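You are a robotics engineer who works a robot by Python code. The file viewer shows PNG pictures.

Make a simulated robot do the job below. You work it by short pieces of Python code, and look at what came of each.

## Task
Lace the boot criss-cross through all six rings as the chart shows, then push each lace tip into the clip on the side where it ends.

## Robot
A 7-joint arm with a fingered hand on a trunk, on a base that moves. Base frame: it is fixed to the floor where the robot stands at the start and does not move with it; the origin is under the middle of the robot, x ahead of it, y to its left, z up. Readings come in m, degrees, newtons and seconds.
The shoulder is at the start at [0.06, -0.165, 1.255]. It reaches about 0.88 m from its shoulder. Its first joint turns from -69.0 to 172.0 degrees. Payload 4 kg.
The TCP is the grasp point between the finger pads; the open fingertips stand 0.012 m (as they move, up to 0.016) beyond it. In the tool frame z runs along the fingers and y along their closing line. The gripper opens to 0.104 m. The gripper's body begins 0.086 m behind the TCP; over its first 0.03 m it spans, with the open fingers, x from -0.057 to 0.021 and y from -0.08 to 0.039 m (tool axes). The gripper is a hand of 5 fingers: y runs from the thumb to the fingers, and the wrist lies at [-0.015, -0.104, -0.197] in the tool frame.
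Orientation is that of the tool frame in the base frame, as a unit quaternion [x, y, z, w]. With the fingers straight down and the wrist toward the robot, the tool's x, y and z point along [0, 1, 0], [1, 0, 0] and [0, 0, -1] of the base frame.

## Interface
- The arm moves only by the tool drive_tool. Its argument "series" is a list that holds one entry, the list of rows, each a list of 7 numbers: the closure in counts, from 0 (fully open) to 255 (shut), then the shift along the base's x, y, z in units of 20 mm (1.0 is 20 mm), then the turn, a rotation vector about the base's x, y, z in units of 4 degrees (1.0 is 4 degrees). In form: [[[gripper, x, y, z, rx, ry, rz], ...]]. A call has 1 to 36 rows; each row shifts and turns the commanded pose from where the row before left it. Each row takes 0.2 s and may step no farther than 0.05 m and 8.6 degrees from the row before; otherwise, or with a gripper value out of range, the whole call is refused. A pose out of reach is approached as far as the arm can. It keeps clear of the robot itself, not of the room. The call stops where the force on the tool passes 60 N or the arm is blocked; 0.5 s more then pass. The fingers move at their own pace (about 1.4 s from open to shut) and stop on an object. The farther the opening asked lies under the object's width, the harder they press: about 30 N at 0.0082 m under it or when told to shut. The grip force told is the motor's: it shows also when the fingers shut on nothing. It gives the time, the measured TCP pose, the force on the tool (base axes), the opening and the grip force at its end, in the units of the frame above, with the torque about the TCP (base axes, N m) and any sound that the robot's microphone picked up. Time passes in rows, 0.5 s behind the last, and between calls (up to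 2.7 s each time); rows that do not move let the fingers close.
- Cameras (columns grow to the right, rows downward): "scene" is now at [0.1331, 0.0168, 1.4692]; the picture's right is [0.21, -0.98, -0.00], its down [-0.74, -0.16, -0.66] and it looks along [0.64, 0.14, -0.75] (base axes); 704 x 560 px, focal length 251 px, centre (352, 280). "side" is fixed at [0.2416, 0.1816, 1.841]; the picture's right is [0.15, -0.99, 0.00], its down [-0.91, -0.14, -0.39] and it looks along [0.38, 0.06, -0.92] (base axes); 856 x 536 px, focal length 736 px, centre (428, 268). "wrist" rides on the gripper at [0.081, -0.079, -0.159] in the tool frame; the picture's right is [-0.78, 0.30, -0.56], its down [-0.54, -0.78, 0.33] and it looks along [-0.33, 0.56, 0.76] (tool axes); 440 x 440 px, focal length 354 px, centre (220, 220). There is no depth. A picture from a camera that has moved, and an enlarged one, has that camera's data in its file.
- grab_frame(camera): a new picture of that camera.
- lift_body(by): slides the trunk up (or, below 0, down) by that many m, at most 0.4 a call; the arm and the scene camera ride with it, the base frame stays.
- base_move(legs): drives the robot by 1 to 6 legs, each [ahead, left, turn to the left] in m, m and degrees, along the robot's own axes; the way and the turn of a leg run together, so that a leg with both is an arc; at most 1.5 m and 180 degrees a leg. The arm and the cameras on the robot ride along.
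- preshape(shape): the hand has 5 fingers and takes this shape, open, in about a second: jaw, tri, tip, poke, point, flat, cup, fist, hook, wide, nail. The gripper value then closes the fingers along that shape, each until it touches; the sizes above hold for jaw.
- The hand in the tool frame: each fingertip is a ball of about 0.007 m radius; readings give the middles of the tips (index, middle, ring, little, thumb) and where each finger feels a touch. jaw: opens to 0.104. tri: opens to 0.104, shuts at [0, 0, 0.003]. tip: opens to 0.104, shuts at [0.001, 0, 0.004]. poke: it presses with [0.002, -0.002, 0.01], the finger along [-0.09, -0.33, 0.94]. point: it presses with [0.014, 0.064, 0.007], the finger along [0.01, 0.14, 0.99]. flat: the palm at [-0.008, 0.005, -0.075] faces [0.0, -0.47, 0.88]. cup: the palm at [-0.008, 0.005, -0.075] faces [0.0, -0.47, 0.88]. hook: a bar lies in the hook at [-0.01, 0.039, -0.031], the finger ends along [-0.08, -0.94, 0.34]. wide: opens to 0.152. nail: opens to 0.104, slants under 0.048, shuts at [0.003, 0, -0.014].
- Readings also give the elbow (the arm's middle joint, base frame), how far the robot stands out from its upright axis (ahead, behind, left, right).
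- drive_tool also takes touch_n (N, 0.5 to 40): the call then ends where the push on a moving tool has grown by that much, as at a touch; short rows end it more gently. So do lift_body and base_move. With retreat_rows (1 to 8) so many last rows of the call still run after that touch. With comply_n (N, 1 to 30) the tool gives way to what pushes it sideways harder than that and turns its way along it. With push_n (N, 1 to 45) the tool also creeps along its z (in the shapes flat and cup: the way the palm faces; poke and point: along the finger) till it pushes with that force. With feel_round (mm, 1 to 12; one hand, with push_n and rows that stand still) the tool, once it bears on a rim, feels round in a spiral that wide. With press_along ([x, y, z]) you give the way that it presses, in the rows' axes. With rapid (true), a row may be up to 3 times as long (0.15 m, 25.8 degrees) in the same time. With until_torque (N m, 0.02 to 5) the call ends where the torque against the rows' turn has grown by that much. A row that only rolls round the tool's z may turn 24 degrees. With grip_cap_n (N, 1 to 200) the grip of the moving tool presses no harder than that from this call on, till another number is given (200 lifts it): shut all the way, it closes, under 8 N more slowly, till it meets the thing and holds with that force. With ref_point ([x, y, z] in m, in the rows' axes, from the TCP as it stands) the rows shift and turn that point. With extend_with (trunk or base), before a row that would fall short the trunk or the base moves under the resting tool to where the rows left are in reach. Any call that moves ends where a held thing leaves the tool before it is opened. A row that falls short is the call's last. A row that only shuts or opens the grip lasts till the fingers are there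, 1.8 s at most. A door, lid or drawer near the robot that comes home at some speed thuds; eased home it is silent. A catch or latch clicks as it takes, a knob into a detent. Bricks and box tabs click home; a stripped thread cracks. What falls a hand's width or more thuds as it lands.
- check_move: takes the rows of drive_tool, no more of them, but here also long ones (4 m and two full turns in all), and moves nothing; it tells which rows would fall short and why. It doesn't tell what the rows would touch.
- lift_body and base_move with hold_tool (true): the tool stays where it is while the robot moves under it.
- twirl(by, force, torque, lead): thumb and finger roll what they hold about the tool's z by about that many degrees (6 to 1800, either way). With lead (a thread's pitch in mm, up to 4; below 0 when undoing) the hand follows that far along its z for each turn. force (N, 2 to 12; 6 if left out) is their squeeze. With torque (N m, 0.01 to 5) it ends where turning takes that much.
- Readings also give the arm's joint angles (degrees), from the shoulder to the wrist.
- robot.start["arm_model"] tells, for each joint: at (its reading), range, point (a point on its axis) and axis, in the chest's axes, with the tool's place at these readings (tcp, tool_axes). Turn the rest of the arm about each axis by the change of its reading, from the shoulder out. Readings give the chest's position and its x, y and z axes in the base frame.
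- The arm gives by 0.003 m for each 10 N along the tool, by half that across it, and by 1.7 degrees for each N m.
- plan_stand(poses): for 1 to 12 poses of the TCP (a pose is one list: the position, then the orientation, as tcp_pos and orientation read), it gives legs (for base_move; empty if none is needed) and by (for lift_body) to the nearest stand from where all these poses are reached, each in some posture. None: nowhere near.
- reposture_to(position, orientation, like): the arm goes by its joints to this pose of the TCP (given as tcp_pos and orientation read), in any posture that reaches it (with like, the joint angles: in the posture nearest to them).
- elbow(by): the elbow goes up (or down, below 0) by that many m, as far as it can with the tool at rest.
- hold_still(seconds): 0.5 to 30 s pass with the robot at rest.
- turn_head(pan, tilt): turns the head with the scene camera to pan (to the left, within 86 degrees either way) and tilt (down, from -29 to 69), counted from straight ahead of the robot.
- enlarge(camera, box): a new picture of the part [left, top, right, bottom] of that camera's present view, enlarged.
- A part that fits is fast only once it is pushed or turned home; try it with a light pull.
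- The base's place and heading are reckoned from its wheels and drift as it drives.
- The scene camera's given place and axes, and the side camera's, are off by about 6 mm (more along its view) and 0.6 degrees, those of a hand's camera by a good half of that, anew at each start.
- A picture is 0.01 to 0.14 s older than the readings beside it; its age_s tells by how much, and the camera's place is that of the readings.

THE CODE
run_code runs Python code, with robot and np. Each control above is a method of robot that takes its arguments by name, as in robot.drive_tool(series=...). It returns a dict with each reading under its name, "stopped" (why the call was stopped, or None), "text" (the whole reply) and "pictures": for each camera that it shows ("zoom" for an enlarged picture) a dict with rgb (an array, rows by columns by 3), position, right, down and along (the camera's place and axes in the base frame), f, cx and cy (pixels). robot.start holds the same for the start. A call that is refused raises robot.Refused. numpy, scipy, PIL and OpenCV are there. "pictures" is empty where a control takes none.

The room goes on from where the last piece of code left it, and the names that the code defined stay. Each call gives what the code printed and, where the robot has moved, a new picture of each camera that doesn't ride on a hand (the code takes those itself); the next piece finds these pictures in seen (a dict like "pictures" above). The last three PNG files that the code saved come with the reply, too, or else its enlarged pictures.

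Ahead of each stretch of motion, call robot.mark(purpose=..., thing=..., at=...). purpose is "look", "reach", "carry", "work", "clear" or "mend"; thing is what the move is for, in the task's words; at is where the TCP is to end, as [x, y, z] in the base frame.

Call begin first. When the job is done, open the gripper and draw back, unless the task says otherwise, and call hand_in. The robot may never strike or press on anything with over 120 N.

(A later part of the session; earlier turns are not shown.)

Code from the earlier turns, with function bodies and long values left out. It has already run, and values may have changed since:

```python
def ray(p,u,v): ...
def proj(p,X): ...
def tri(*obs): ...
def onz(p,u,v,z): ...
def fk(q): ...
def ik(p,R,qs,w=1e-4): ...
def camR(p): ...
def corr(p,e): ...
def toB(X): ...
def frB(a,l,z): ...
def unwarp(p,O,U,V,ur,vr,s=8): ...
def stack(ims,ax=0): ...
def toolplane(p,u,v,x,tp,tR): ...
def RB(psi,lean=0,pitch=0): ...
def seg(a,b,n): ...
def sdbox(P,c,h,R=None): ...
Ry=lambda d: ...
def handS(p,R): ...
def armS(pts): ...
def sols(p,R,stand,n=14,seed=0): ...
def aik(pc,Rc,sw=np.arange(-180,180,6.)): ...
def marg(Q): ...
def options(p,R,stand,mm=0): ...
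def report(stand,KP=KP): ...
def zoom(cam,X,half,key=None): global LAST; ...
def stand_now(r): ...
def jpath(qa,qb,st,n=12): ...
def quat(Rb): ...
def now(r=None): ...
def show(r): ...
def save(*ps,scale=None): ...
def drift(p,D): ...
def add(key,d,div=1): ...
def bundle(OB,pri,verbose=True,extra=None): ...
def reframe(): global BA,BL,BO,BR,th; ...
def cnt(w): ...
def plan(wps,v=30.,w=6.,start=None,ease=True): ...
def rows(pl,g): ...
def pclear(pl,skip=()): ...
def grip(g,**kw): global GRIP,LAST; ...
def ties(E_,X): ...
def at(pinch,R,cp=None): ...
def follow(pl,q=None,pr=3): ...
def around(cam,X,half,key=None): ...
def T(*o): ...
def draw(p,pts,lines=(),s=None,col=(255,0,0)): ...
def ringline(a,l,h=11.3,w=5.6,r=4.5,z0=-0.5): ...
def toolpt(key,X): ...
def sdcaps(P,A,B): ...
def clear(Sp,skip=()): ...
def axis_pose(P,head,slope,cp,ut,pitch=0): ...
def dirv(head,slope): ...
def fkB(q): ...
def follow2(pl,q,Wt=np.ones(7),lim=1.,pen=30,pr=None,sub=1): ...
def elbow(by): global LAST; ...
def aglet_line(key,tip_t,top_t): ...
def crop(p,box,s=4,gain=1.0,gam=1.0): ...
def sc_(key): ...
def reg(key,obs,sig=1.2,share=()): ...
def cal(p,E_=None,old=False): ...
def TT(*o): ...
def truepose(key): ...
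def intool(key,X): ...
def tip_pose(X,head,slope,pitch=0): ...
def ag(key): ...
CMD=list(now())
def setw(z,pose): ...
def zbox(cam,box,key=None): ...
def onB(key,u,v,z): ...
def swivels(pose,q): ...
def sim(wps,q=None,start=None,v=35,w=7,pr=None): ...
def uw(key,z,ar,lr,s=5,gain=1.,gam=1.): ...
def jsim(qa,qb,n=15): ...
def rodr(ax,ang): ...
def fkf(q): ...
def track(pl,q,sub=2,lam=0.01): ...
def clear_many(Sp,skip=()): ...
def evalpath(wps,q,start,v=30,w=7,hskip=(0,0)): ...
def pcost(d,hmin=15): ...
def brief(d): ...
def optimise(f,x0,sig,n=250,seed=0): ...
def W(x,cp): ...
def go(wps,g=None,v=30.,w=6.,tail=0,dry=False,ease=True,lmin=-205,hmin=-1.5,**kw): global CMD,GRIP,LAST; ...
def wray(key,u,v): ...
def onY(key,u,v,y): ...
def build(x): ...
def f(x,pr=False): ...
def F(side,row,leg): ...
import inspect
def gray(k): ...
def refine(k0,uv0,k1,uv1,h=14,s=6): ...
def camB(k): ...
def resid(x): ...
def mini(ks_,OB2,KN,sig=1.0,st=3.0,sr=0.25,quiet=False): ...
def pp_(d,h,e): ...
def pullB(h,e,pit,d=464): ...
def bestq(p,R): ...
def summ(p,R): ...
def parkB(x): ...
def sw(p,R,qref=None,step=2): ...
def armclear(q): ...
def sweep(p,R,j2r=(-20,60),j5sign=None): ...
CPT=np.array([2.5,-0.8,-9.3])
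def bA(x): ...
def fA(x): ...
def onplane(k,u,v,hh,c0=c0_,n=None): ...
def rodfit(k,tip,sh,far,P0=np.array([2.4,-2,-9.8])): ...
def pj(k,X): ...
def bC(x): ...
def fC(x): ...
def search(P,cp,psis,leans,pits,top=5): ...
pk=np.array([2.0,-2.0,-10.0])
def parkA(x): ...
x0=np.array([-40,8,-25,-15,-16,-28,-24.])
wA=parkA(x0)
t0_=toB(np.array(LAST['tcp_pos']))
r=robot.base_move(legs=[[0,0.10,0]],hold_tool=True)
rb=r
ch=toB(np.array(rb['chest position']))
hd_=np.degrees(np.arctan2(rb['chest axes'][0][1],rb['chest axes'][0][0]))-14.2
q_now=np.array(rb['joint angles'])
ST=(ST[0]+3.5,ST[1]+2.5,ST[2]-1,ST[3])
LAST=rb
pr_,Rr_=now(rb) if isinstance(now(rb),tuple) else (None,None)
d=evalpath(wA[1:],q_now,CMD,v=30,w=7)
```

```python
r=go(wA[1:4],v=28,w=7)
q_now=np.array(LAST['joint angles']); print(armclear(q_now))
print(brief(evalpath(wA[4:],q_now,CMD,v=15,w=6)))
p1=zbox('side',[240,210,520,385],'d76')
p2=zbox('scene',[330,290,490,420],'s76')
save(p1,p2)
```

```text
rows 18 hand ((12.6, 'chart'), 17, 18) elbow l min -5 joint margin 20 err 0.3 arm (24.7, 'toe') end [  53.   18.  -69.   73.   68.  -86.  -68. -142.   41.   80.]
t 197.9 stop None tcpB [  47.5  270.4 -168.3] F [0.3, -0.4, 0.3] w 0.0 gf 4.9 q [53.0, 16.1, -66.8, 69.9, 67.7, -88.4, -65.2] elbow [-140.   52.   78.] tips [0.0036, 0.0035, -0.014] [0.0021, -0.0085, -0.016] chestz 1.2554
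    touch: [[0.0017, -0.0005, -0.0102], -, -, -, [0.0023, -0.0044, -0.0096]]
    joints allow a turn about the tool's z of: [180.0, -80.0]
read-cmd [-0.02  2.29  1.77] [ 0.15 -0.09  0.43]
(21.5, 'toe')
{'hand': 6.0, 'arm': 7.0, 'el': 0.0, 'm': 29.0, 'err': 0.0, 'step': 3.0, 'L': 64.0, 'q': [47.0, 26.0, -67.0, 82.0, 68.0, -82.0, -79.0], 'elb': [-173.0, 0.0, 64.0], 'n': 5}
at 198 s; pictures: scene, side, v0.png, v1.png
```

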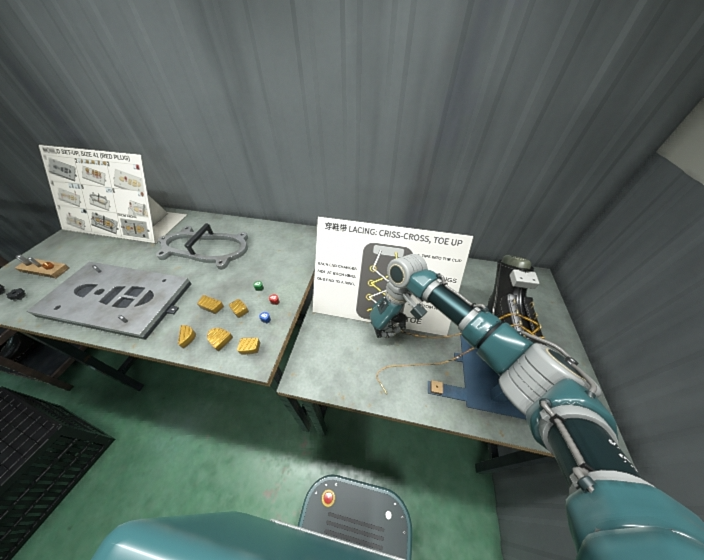

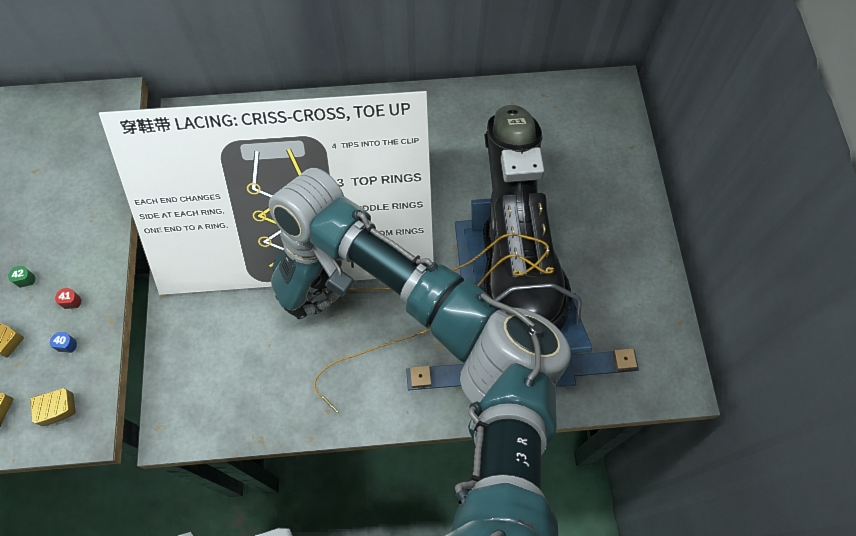

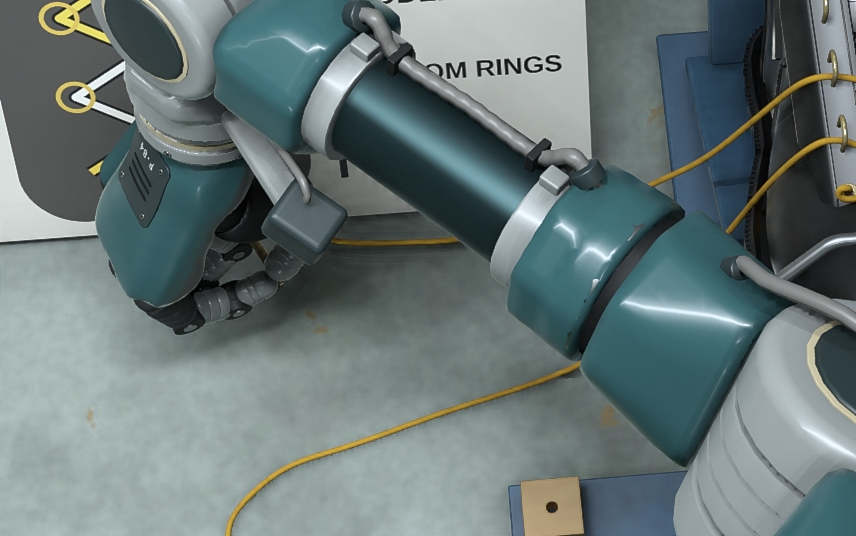

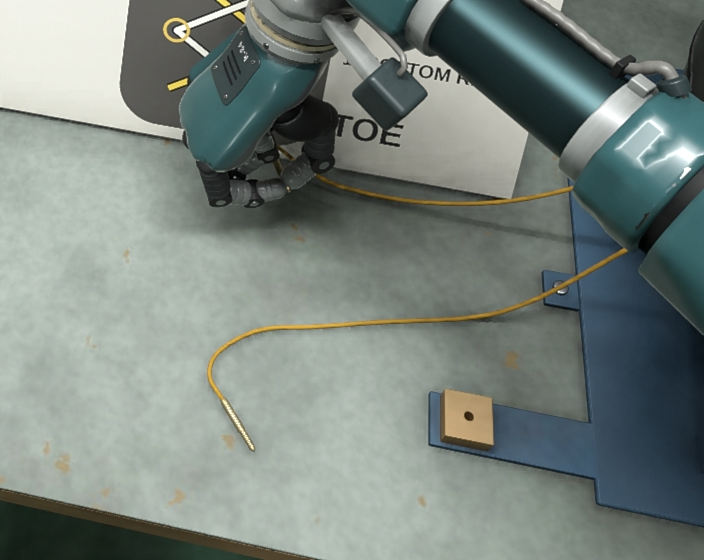

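```python
for X,psi,ln,pi_ in [([20,246,-183.],123,-3,-20),([20,248,-180.],123,-3,-27),([20,248,-180.],123,5,-27),([18,250,-177.],123,0,-33),([20,248,-180.],123,-10,-27)]:
    print(X,psi,ln,pi_,brief(evalpath([at(np.array(X),RB(psi,ln,pi_),pk)],q_now,CMD,v=15,w=6)))
```

```text
[20, 246, -183.0] 123 -3 -20 {'hand': 6.0, 'arm': 7.0, 'el': 0.0, 'm': 29.0, 'err': 0.0, 'step': 3.0, 'L': 64.0, 'q': [47.0, 26.0, -67.0, 82.0, 68.0, -82.0, -79.0], 'elb': [-173.0, 0.0, 64.0], 'n': 5}
[20, 248, -180.0] 123 -3 -27 {'hand': 5.0, 'arm': 19.0, 'el': 6.0, 'm': 29.0, 'err': 0.0, 'step': 3.0, 'L': 61.0, 'q': [49.0, 25.0, -71.0, 84.0, 62.0, -83.0, -74.0], 'elb': [-167.0, 6.0, 67.0], 'n': 5}
[20, 248, -180.0] 123 5 -27 {'hand': 5.0, 'arm': 11.0, 'el': -15.0, 'm': 29.0, 'err': 0.0, 'step': 5.0, 'L': 73.0, 'q': [47.0, 28.0, -71.0, 90.0, 59.0, -77.0, -76.0], 'elb': [-181.0, -15.0, 65.0], 'n': 5}
[18, 250, -177.0] 123 0 -33 {'hand': 5.0, 'arm': 22.0, 'el': 5.0, 'm': 29.0, 'err': 0.0, 'step': 4.0, 'L': 69.0, 'q': [49.0, 25.0, -74.0, 89.0, 56.0, -83.0, -70.0], 'elb': [-166.0, 5.0, 69.0], 'n': 5}
[20, 248, -180.0] 123 -10 -27 {'hand': 5.0, 'arm': 18.0, 'el': 26.0, 'm': 27.0, 'err': 0.0, 'step': 1.0, 'L': 55.0, 'q': [50.0, 21.0, -71.0, 78.0, 64.0, -88.0, -72.0], 'elb': [-156.0, 26.0, 70.0], 'n': 5}
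at 198 s; pictures: none, as the robot has not moved
```

```python
r=go([at(np.array([20,248,-180.]),RB(123,-4,-27),pk)],v=14,w=6,tail=1)
q_now=np.array(LAST['joint angles']); print(armclear(q_now))
robot.mark(purpose="clear", thing="lace tip laid on the table", at=[float(x) for x in frB(*CMD[0])])
r=grip(cnt(13))
p3=zbox('wrist',[90,170,330,410],'w77')
p2=zbox('scene',[330,290,490,420],'s77')
save(p3,p2)
```

```text
rows 6 hand ((5.2, 'table'), 4, 5) elbow l min 9 joint margin 29 err 0.2 arm (8.6, 'toe') end [  49.   24.  -71.   83.   62.  -84.  -73. -165.    9.   68.]
t 200.2 stop None tcpB [  23.1  249.6 -188.3] F [0.0, 0.3, 0.1] w 0.0 gf 5.0 q [50.3, 22.2, -71.0, 80.2, 64.4, -84.9, -69.2] elbow [-162.   19.   71.] tips [0.0036, 0.0035, -0.014] [0.0018, -0.0091, -0.0165] chestz 1.2557
    touch: [[0.002, -0.0012, -0.0094], -, -, -, [0.0018, -0.0033, -0.0093]]
    joints allow a turn about the tool's z of: [190.0, -130.0]
read-cmd [0.51 3.23 1.57] [ 0.19 -0.15  0.08]
(13.9, 'toe')
t 201.7 stop None tcpB [  23.1  249.6 -188.3] F [-0.6, 0.4, -0.7] w 0.0134 gf 0.0 q [50.3, 22.2, -71.0, 80.2, 64.4, -84.9, -69.2] elbow [-162.   19.   71.] tips [0.0035, 0.0129, -0.0134] [0.0015, -0.0146, -0.0146] chestz 1.2557
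    mean force: [0.17, -0.08, -0.04]
    joints allow a turn about the tool's z of: [190.0, -130.0]
at 202 s; pictures: scene, side, v0.png, v1.png
```

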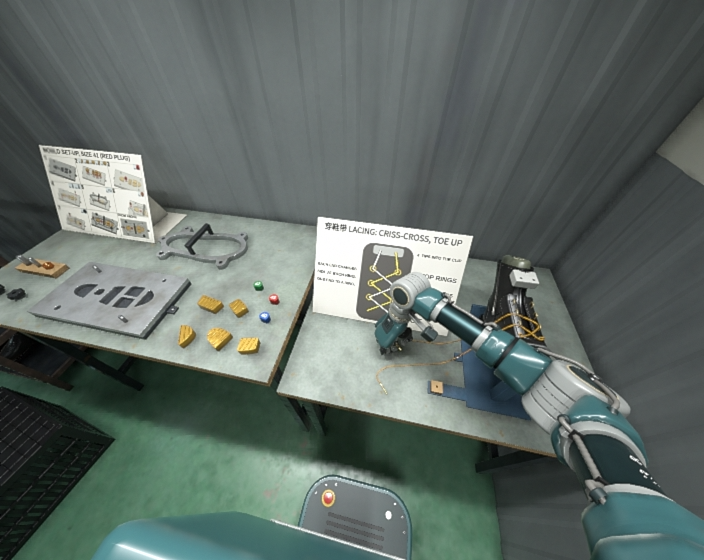

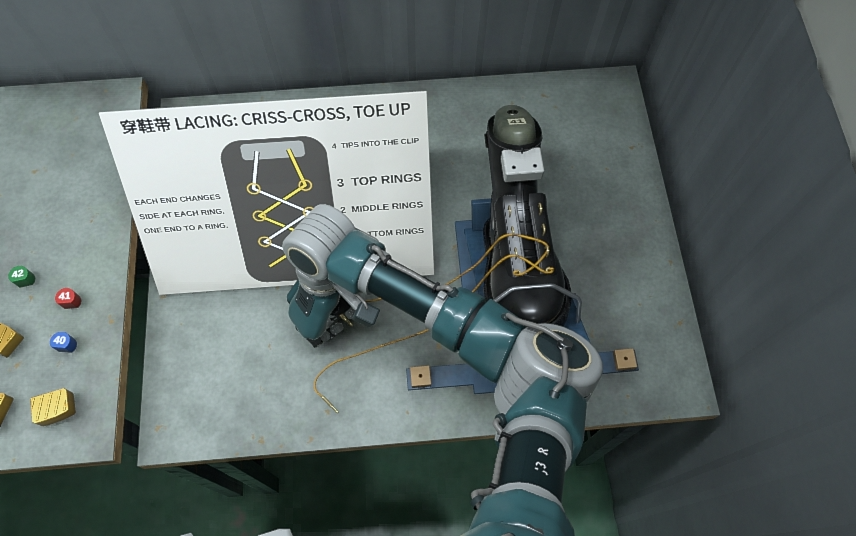

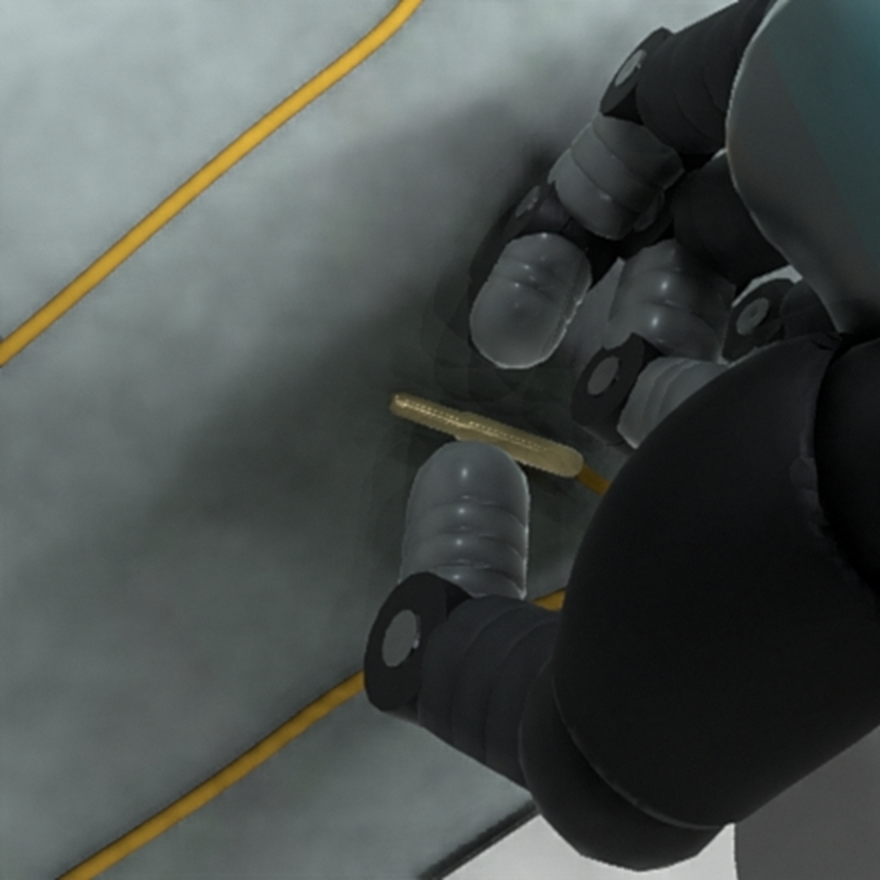

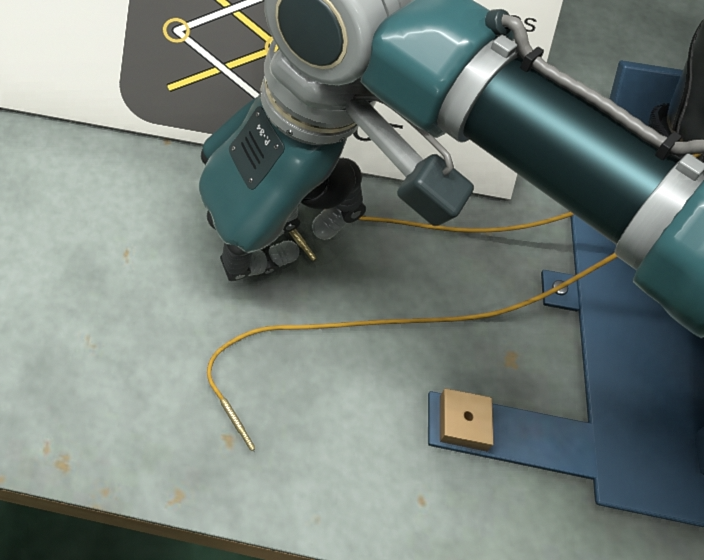

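```python
tA=onB('w77',393,403,-199.3); rA=onB('w77',580,465,-198.9); print('A tip',tA,'rear',rA,np.linalg.norm(tA-rA),np.degrees(np.arctan2(*(tA-rA)[1::-1])))
print('scene: A tip',onB('s77',314,259,-199),'B tip',onB('s77',253,450,-199),'B rear',onB('s77',224,401,-199),'blk hole',onB('s77',468,416,-183))
PB=np.array([-91,290.5,-198.8])
hovB=at(PB+[0,0,22],RB(-48,0,2),CPT)
def bB(x): return [at(np.array([14,254,-150.]),RB(112,-3,-24),pk)]+W(x,pk)+[hovB]
for x in ([-40,275,-120,35,0,0],[-40,275,-120,35,0,15],[-40,275,-120,35,15,10],[-40,275,-120,35,-15,-10],[-30,275,-90,35,0,-10]):
    d=evalpath(bB(np.array(x,float)),q_now,CMD,v=30,w=8,hskip=(2,0)); print(x,brief(d))
```

```text
A tip [  16.4  241.9 -199.3] rear [  41.1  265.2 -198.9] 33.95791513034921 -136.6706532714
scene: A tip [  16.6  245.5 -199. ] B tip [-113.6  272.5 -199. ] B rear [ -88.5  293.1 -199. ] blk hole [ -74.1  150.  -183. ]
[-40, 275, -120, 35, 0, 0] {'hand': 22.0, 'arm': 23.0, 'el': -53.0, 'm': 4.0, 'err': 0.0, 'step': 8.0, 'L': 528.0, 'q': [5.0, 4.0, -50.0, 107.0, -34.0, -111.0, 80.0], 'elb': [-364.0, 126.0, -67.0], 'n': 24}
[-40, 275, -120, 35, 0, 15] {'hand': 22.0, 'arm': 21.0, 'el': -70.0, 'm': 14.0, 'err': 0.0, 'step': 9.0, 'L': 541.0, 'q': [-7.0, -9.0, -36.0, 107.0, -50.0, -99.0, 66.0], 'elb': [-431.0, 200.0, -62.0], 'n': 24}
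[-40, 275, -120, 35, 15, 10] {'hand': 22.0, 'arm': 23.0, 'el': -57.0, 'm': 11.0, 'err': 0.0, 'step': 9.0, 'L': 535.0, 'q': [-2.0, -4.0, -41.0, 107.0, -44.0, -104.0, 71.0], 'elb': [-406.0, 168.0, -68.0], 'n': 24}
[-40, 275, -120, 35, -15, -10] {'hand': 22.0, 'arm': 21.0, 'el': -51.0, 'm': 1.0, 'err': 0.0, 'step': 9.0, 'L': 535.0, 'q': [9.0, 7.0, -54.0, 107.0, -29.0, -114.0, 85.0], 'elb': [-344.0, 109.0, -62.0], 'n': 24}
[-30, 275, -90, 35, 0, -10] {'hand': 22.0, 'arm': 23.0, 'el': -37.0, 'm': 1.0, 'err': 0.0, 'step': 9.0, 'L': 568.0, 'q': [9.0, 7.0, -54.0, 107.0, -28.0, -114.0, 85.0], 'elb': [-343.0, 109.0, -62.0], 'n': 23}
at 202 s; pictures: none, as the robot has not moved
```

```python
for psi in (-48,-35):
  print(psi)
  for q,e_,c in sweep(*at(PB,RB(psi,0,2),CPT),j5sign=-1)[::2]: print('  ',np.round(q),np.round(e_),c)
x=np.array([-40,275,-120,35,0,5.])
out=go(bB(x),v=30,w=8,dry=True,hmin=0)
```

```text
-48
   [  79.    1. -136.  105.   54.  -89.  170.] [-77. 139. 194.] (135.4, 'table')
   [  72.    7. -128.  105.   46.  -97.  163.] [-89. 105. 157.] (97.8, 'toe')
   [  65.   12. -119.  105.   38. -103.  156.] [-109.   77.  118.] (59.3, 'toe')
   [  56.   16. -109.  105.   29. -109.  148.] [-138.   57.   79.] (33.3, 'toe')
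   [  47.   18.  -99.  105.   19. -113.  138.] [-172.   45.   42.] (32.8, 'plate')
   [  37.   18.  -88.  105.    8. -115.  128.] [-212.   43.    8.] (50.8, 'plate')
   [  18.   14.  -67.  105.  -15. -113.  106.] [-299.   65.  -44.] (121.3, 'plate')
   [  10.   10.  -58.  105.  -26. -110.   96.] [-342.   89.  -60.] (128.2, 'table')
   [   2.    4.  -49.  105.  -35. -105.   87.] [-383.  121.  -68.] (129.9, 'table')
   [ -5.  -2. -41. 105. -44. -99.  80.] [-420.  158.  -68.] (131.5, 'table')
   [-10.  -9. -34. 105. -52. -91.  73.] [-451.  199.  -60.] (134.3, 'table')
   [-15. -17. -28. 105. -58. -83.  68.] [-475.  243.  -44.] (135.3, 'table')
-35
   [  85.   -4. -144.  109.   49.  -81.  169.] [-73. 165. 227.] (136.8, 'table')
   [  79.    3. -137.  109.   43.  -88.  162.] [-77. 123. 193.] (128.1, 'toe')
   [  72.   10. -129.  109.   37.  -95.  154.] [-91.  87. 156.] (87.8, 'toe')
   [  64.   15. -120.  109.   29. -100.  146.] [-114.   57.  117.] (54.8, 'toe')
   [  55.   19. -110.  109.   20. -104.  137.] [-145.   36.   78.] (37.1, 'toe')
   [  45.   22.  -99.  109.   11. -107.  126.] [-182.   24.   41.] (39.2, 'plate')
   [  35.   22.  -88.  109.    1. -108.  116.] [-224.   21.    8.] (58.4, 'plate')
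   [  25.   21.  -77.  109.   -8. -108.  105.] [-268.   28.  -21.] (91.6, 'plate')
   [  15.   18.  -66.  109.  -18. -105.   95.] [-314.   45.  -44.] (128.4, 'plate')
   [   7.   13.  -57.  109.  -27. -101.   86.] [-359.   70.  -60.] (133.2, 'table')
   [ -1.   8. -48. 109. -34. -96.  77.] [-401.  103.  -68.] (134.1, 'table')
   [ -8.   1. -40. 109. -41. -90.  69.] [-438.  142.  -68.] (136.1, 'table')
   [-13.  -7. -33. 109. -48. -83.  62.] [-469.  185.  -60.] (136.7, 'table')
   [-18. -15. -27. 109. -53. -75.  55.] [-492.  231.  -44.] (136.7, 'table')
rows 24 hand ((17.2, 'table'), 0, 24) elbow l min -59 joint margin 7 err 0.3 arm (12.3, 'toe') end [   2.    0.  -46.  107.  -39. -108.   76. -384.  145.  -68.]
every row is in reach
at 204 s; pictures: scene, side
```

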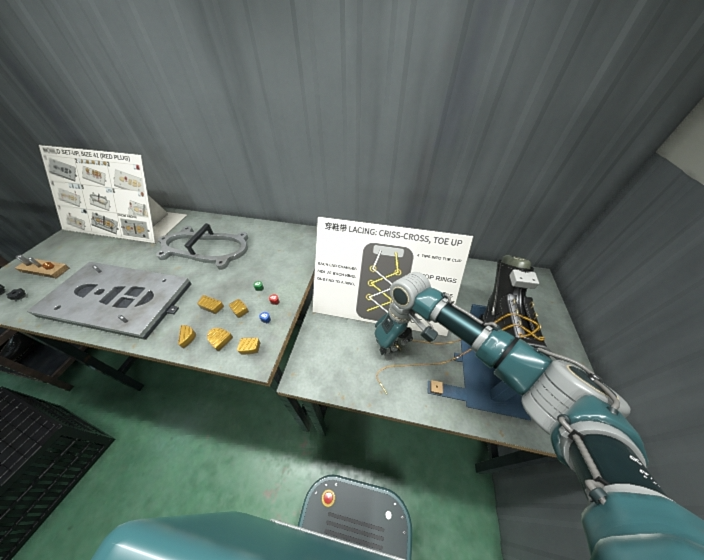

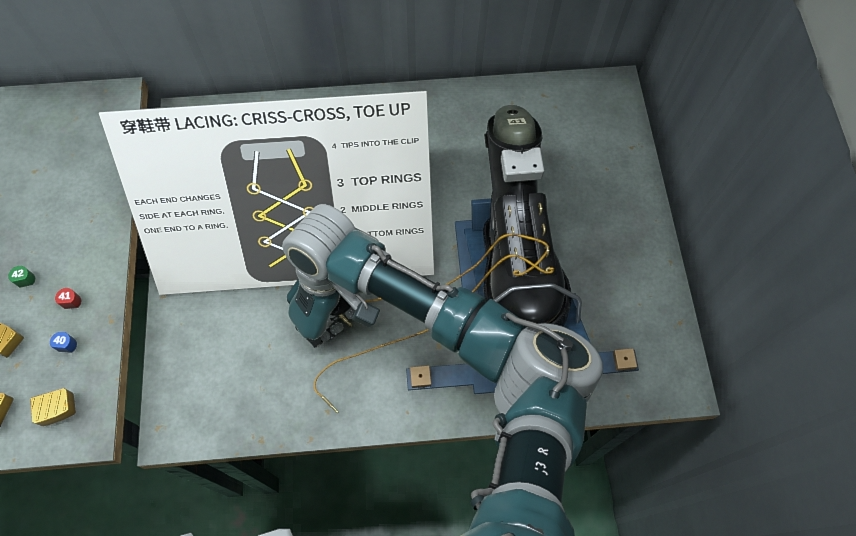

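```python
RpB=RB(-39,0,2)
hovB=at(PB+[0,0,14],RpB,CPT)
def bB(x): return [at(np.array([12,256,-148.]),RB(112,-3,-26),pk)]+W(x,pk)+[at(PB+[3,-2,38],RB(-30,0,2),CPT),hovB]
x=np.array([-40,275,-120,40,0,-2.])
robot.mark(purpose="reach", thing="the other lace tip, lying on the table on the left", at=[float(v) for v in frB(*at(PB,RpB,CPT)[0])])
r=go(bB(x),v=30,w=8,tail=1,hmin=0)
q_now=np.array(LAST['joint angles']); print(armclear(q_now))
p3=zbox('wrist',[150,190,330,370],'w78')
save(p3)
```

```text
rows 24 hand ((13.9, 'table'), 22, 23) elbow l min -53 joint margin 9 err 0.3 arm (13.5, 'toe') end [   5.    8.  -52.  109.  -30. -106.   77. -364.  102.  -65.]
t 209.5 stop None tcpB [ -94.1  289.8 -192.8] F [1.1, -0.3, -0.6] w 0.0134 gf 0.0 q [2.7, 7.3, -50.7, 109.7, -33.1, -103.3, 80.7] elbow [-383.  107.  -67.] tips [0.0035, 0.0129, -0.0134] [0.0015, -0.0146, -0.0146] chestz 1.2556
    joints allow a turn about the tool's z of: [30.0, -310.0]
read-cmd [-2.39  1.92  1.22] [-0.19  0.47 -0.28]
(142.1, 'table')
at 209 s; pictures: scene, side, v0.png
```

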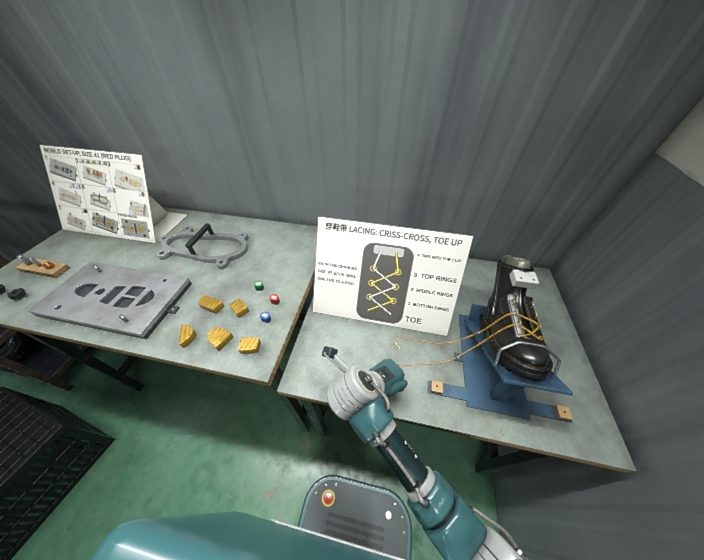

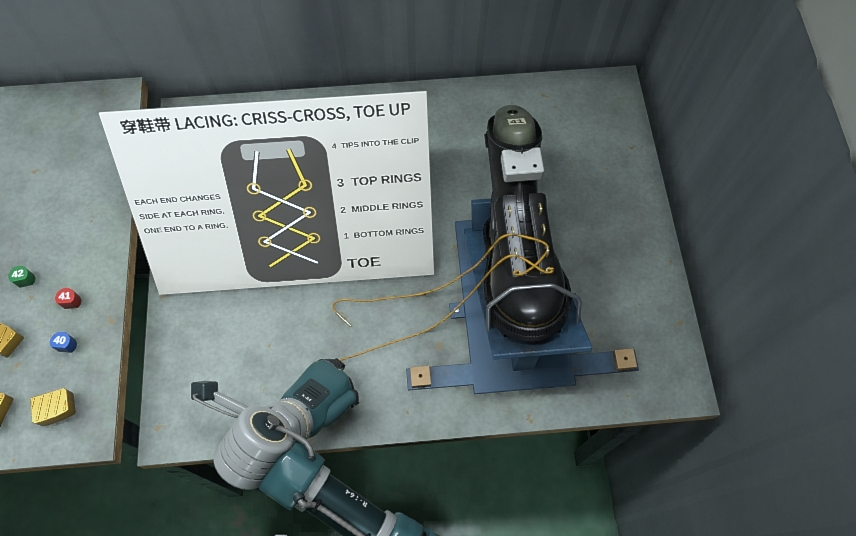

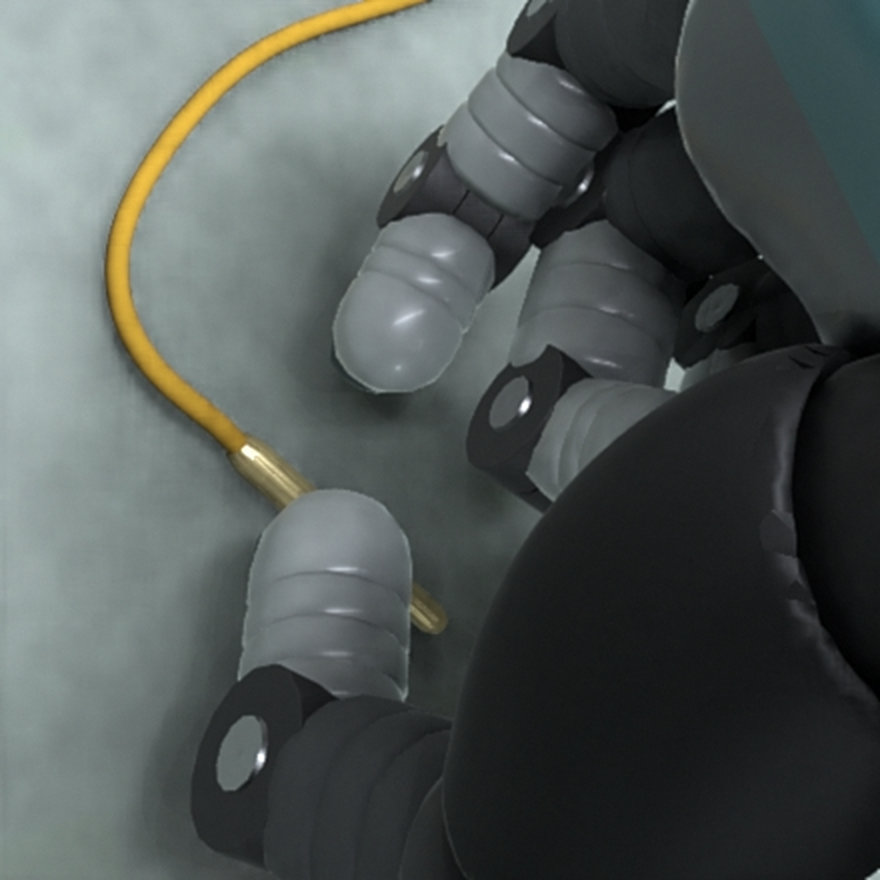

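```python
zc=-200.3
r_=onB('w78',238,446,zc); t_=onB('w78',441,627,zc); u=(t_-r_)/np.linalg.norm(t_-r_)
print(r_,t_,np.linalg.norm(t_-r_),np.degrees(np.arctan2(u[1],u[0])))
P=r_+u*4.3; P[2]=-198.8
CPT2=np.array([2.9,-0.8,-9.3])
RpB=RB(-42,0,2)
r=go([at(P+[0,0,4],RpB,CPT2),at(P+[0,0,-5.5],RpB,CPT2)],v=2.2,w=2,hmin=-7,touch_n=2,ease=False)
p3=zbox('wrist',[150,190,330,370],'w79')
save(p3)
```

```text
[ -85.2  291.6 -200.3] [-111.4  269.8 -200.3] 34.083427057735854 -140.23747606681252
rows 10 hand ((-5.6, 'table'), 9, 10) elbow l min 107 joint margin 9 err 0.1 arm (127.5, 'table') end [   4.    6.  -50.  105.  -32. -104.   79. -372.  111.  -67.]
t 212.1 stop stopped in row 10: the force on the tool changed by as much as was asked; the commanded pose now lies on the row's line, as far along as the tool got tcpB [ -91.9  288.8 -208.7] F [-0.7, 0.0, 1.2] w 0.0138 gf 0.1 q [2.7, 7.0, -50.3, 106.6, -32.9, -102.3, 84.0] elbow [-385.  106.  -66.] tips [0.0027, 0.0135, -0.0138] [0.0021, -0.014, -0.0157] chestz 1.2551
    touch: [[0.0073, 0.0105, -0.007], -, -, -, -]
    joints allow a turn about the tool's z of: [40.0, -320.0]
    stopped in row 10: the force on the tool changed by as much as was asked; the commanded pose now lies on the row's line, as far along as the tool got
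read-cmd [-2.25  2.85  4.82] [0.04 0.62 0.21]
CMD reset to reading
at 212 s; pictures: scene, side, v0.png
```

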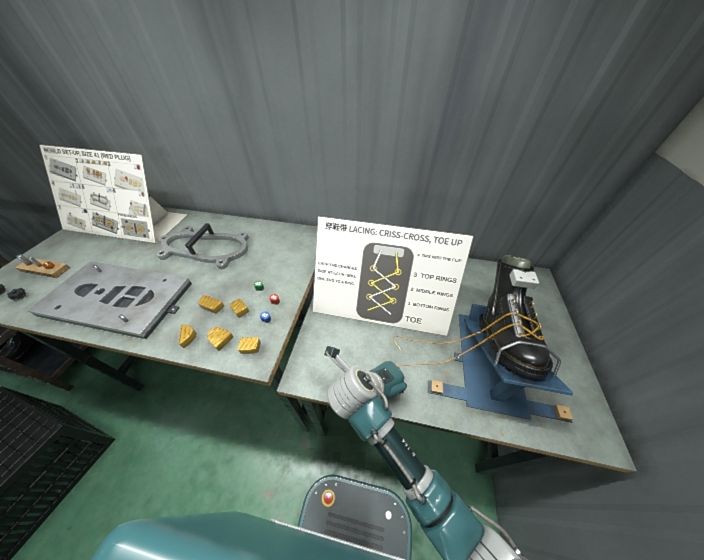

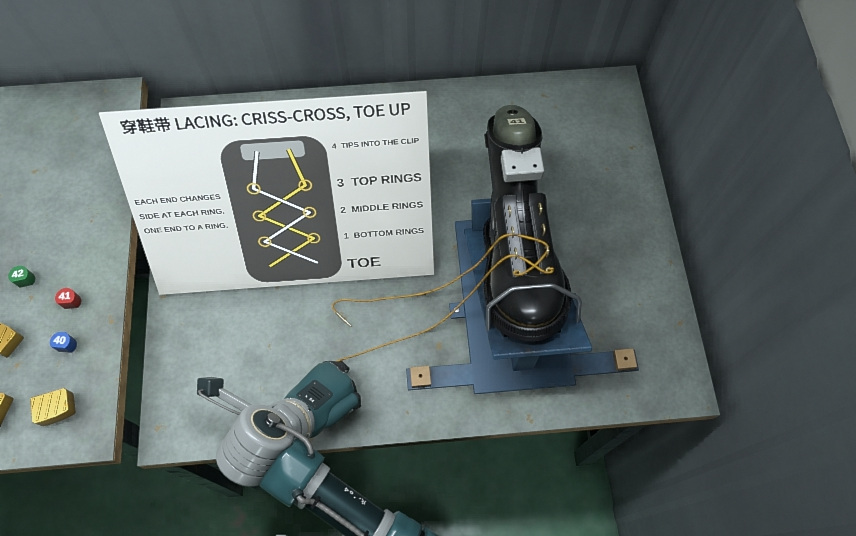

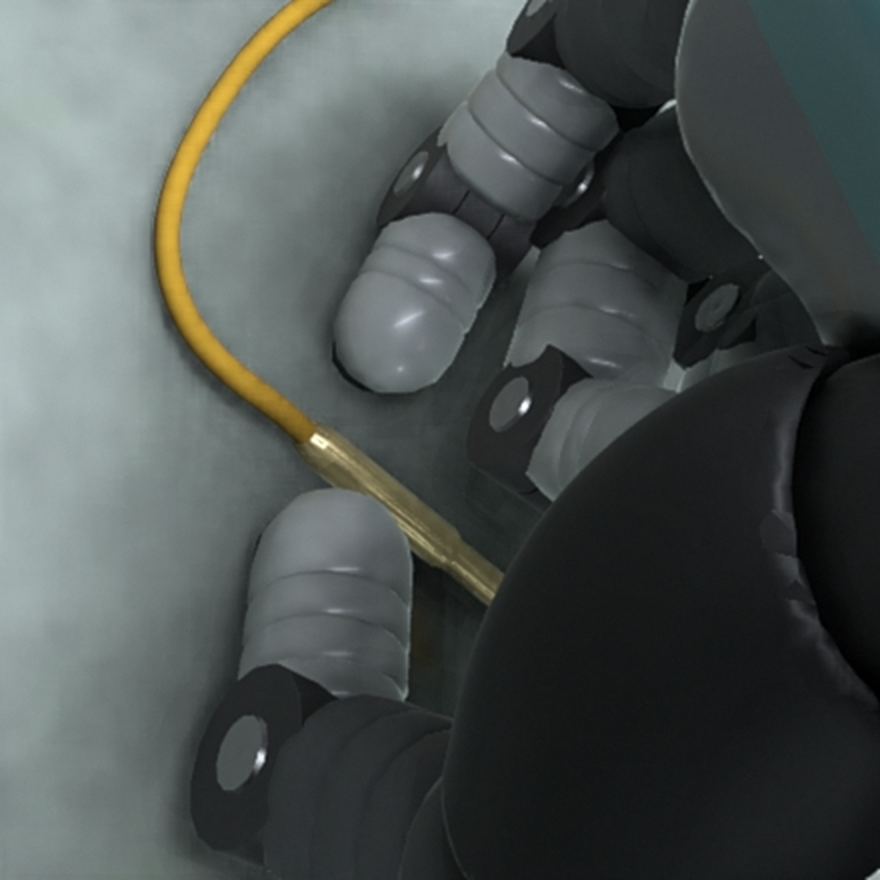

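```python
nz=CMD[1].T@np.array([0,0,1.]); c0_=np.array([7.3,10.5,-7.0])
r_=onplane('w79',308,436,2.15,c0_,nz); s_=onplane('w79',452,557,2.15,c0_,nz); print(r_,s_,np.linalg.norm(r_-s_))
assert 6<r_[0]<9.5
Pn=CMD[0]+CMD[1]@CPT2
Rq=RB(-42,-1.5,2.5)
dx=min(0,0)+ (r_[0]-7.3)
r=go([at(Pn+CMD[1][:,0]*dx*0,Rq,CPT2)],v=2,w=2,tail=2,hmin=-8,push_n=3,ease=False)
r=grip(255,grip_cap_n=5,push_n=3)
p4=zbox('wrist',[150,190,330,370],'w80')
save(p4)
```

```text
[ 6.7274  0.2782 -9.4168] [-15.2778  -3.0656  -9.3591] 22.25780895843078
rows 4 hand ((-0.9, 'table'), 1, 2) elbow l min 107 joint margin 10 err 0.1 arm (130.3, 'table') end [   4.    7.  -51.  106.  -32. -104.   80. -373.  107.  -67.]
t 213.1 stop None tcpB [ -91.5  289.  -208.5] F [0.3, 0.6, 3.9] w 0.013 gf 0.1 q [1.8, 7.7, -50.9, 107.2, -34.3, -100.5, 85.9] elbow [-387.  104.  -66.] tips [0.003, 0.0137, -0.0135] [0.0021, -0.014, -0.0157] chestz 1.2551
    mean force: [0.29, 0.3, 2.51]
    touch: [[0.0069, 0.0098, -0.0065], -, -, -, [0.001, -0.0156, -0.0085]]
    joints allow a turn about the tool's z of: [40.0, -330.0]
read-cmd [0.05 0.09 0.27] [-0.   -0.42  0.03]
CMD reset to reading
t 213.8 stop None tcpB [ -91.3  288.9 -208.5] F [2.0, 0.5, 2.8] w 0.0027 gf 0.4 q [1.8, 7.7, -50.9, 107.2, -34.3, -100.5, 85.9] elbow [-387.  104.  -66.] tips [0.0039, 0.0065, -0.0126] [0.0016, -0.0096, -0.0149] chestz 1.2551
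    touch: [[0.0068, 0.0011, -0.0073], -, -, -, [0.0019, -0.0072, -0.0086]]
    joints allow a turn about the tool's z of: [40.0, -330.0]
at 214 s; pictures: scene, side, v0.png
```

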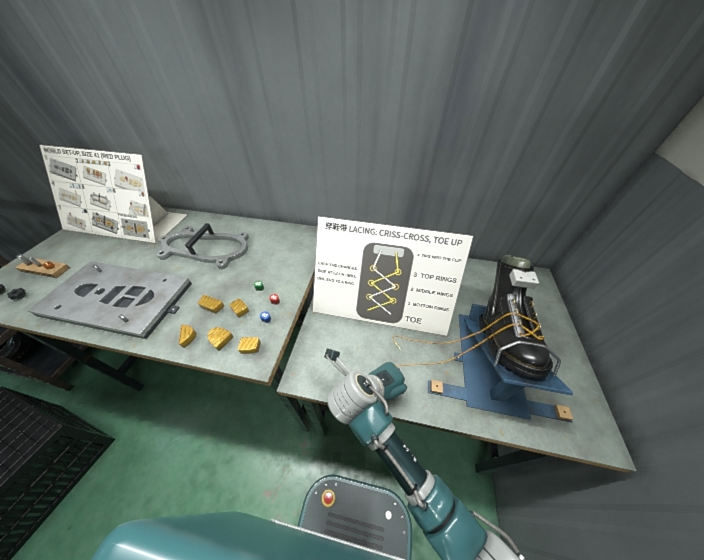

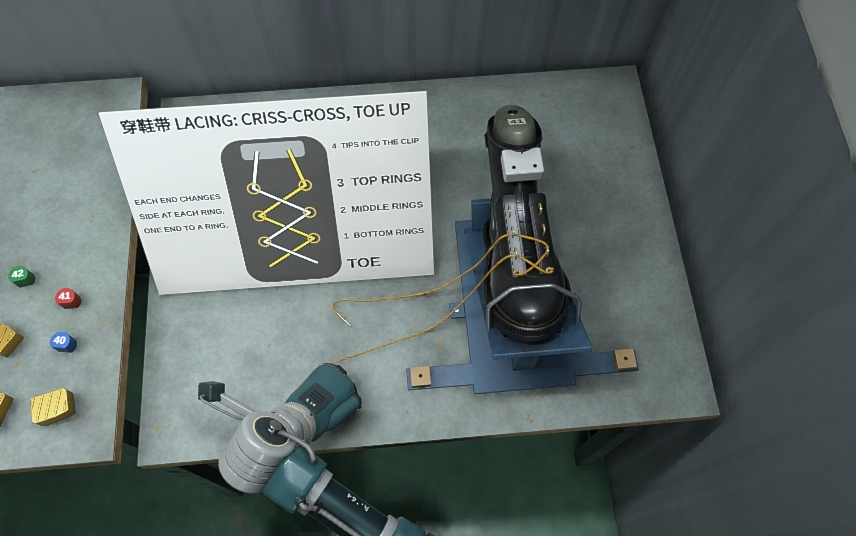

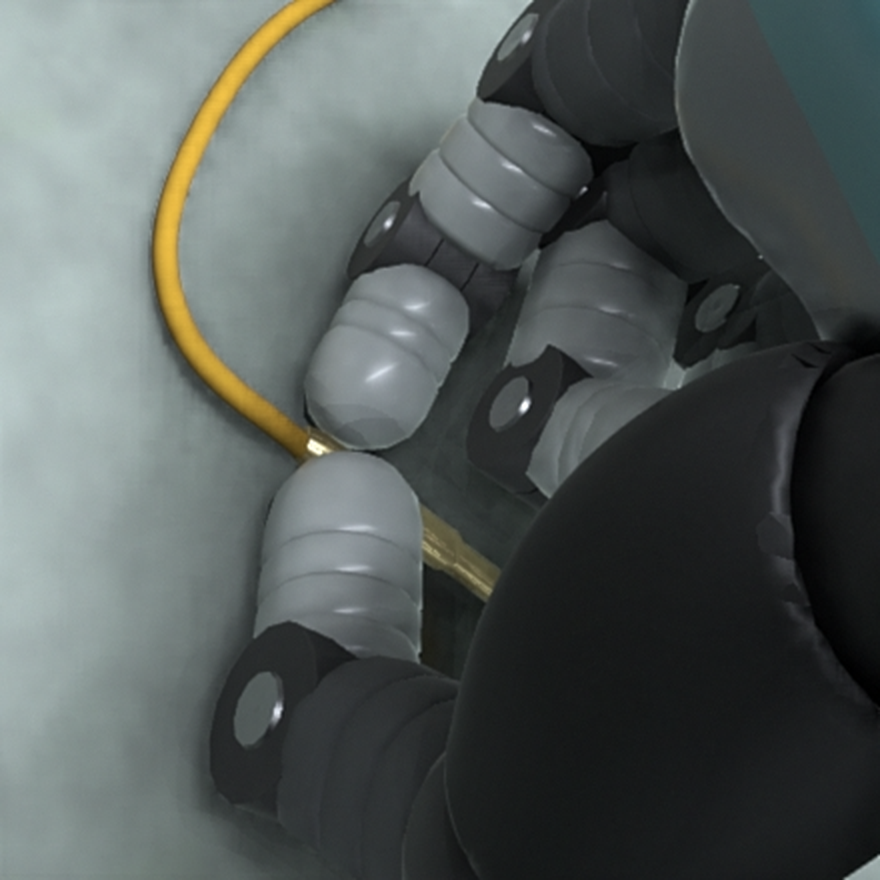

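```python
r=robot.drive_tool(series=[[[255,0,0,0,0,0,0]]*3],grip_cap_n=5,push_n=3); LAST=r; show(r)
p4=zbox('wrist',[170,210,330,370],'w81')
save(p4)
```

```text
t 214.9 stop None tcpB [ -91.6  288.5 -209. ] F [0.8, -0.7, 2.7] w 0.0004 gf 5.2 q [1.8, 7.7, -50.9, 107.1, -34.3, -100.5, 85.9] elbow [-387.  104.  -66.] tips [0.005, 0.0052, -0.0137] [0.0027, -0.0101, -0.0158] chestz 1.2551
    mean force: [0.52, -0.75, 2.87]
    touch: [[0.0024, 0.001, -0.0091], -, -, -, [0.0013, -0.0057, -0.0099]]
    joints allow a turn about the tool's z of: [40.0, -330.0]
at 215 s; pictures: scene, side, v0.png
```

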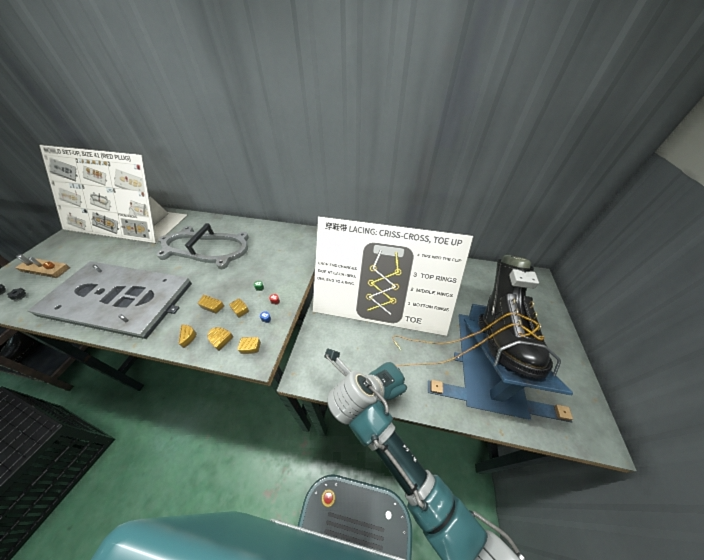

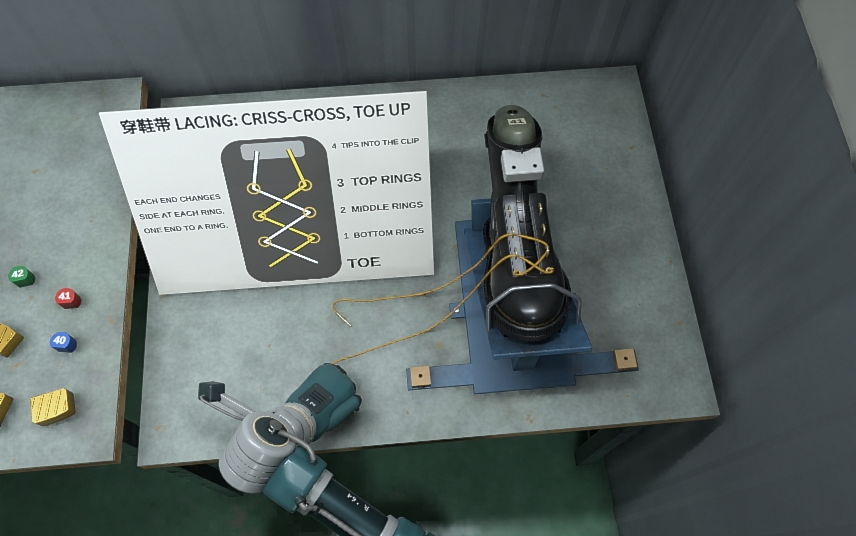

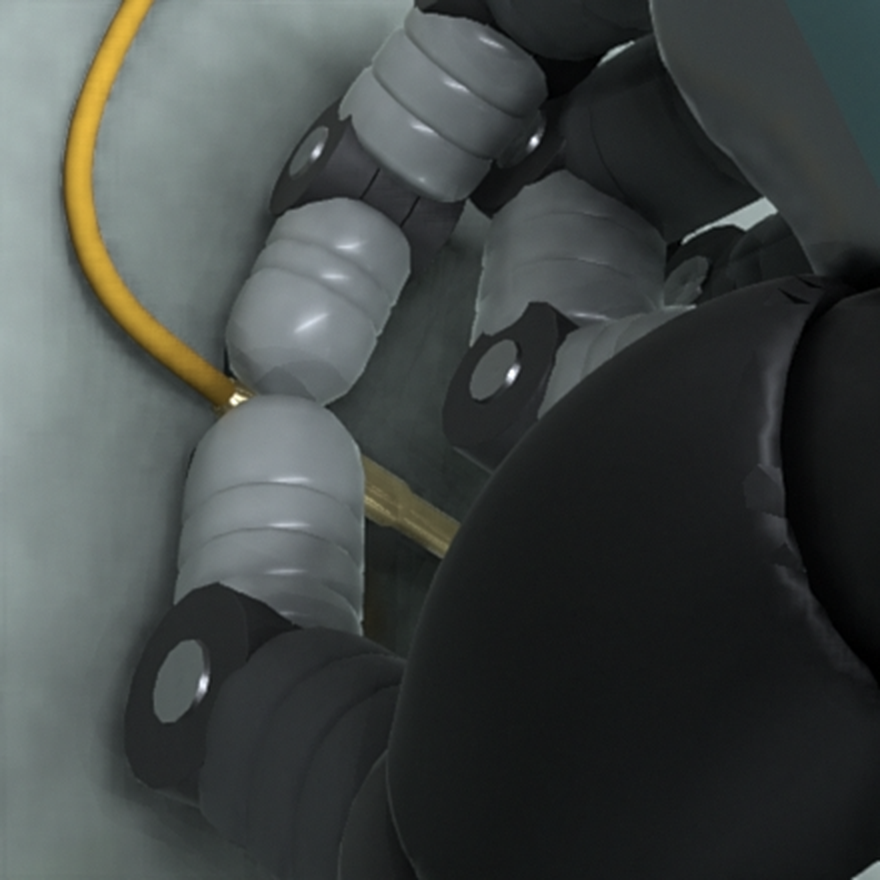

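```python
robot.mark(purpose="carry", thing="lace tip to the right middle ring", at=[float(v) for v in frB(46,12,8)])
CMD[0]=toB(np.array(LAST['tcp_pos']))+np.array([0.5,-1,-1.5])
p0,R0=CMD
r=go([(p0+np.array([3,-3,26.]),R0)],v=9,w=3,hmin=-8)
p4=zbox('wrist',[190,250,290,350],'w82')
X=CMD[0]+CMD[1]@np.array([-10,0,-8])
p2=around('scene',X,40,'s82')
save(p4,p2)
```

```text
rows 5 hand ((0.4, 'table'), 0, 5) elbow l min -2 joint margin 24 err 0.2 arm (129.8, 'plate') end [   7.   26.  -54.  120.  -10.  -83.   59. -357.   -2.  -38.]
t 216.3 stop None tcpB [ -87.   283.4 -184.6] F [-0.4, -0.5, -1.0] w 0.0001 gf 5.4 q [2.7, 7.6, -49.9, 111.1, -34.0, -103.8, 82.6] elbow [-382.  104.  -67.] tips [0.0049, 0.0032, -0.0131] [0.0031, -0.0102, -0.0154] chestz 1.2551
    touch: [[0.0004, -0.0013, -0.0088], -, -, -, [0.0005, -0.0049, -0.0095]]
    joints allow a turn about the tool's z of: [30.0, -330.0]
read-cmd [ 1.09 -1.08 -0.1 ] [0.04 0.25 0.16]
at 216 s; pictures: scene, side, v0.png, v1.png
```

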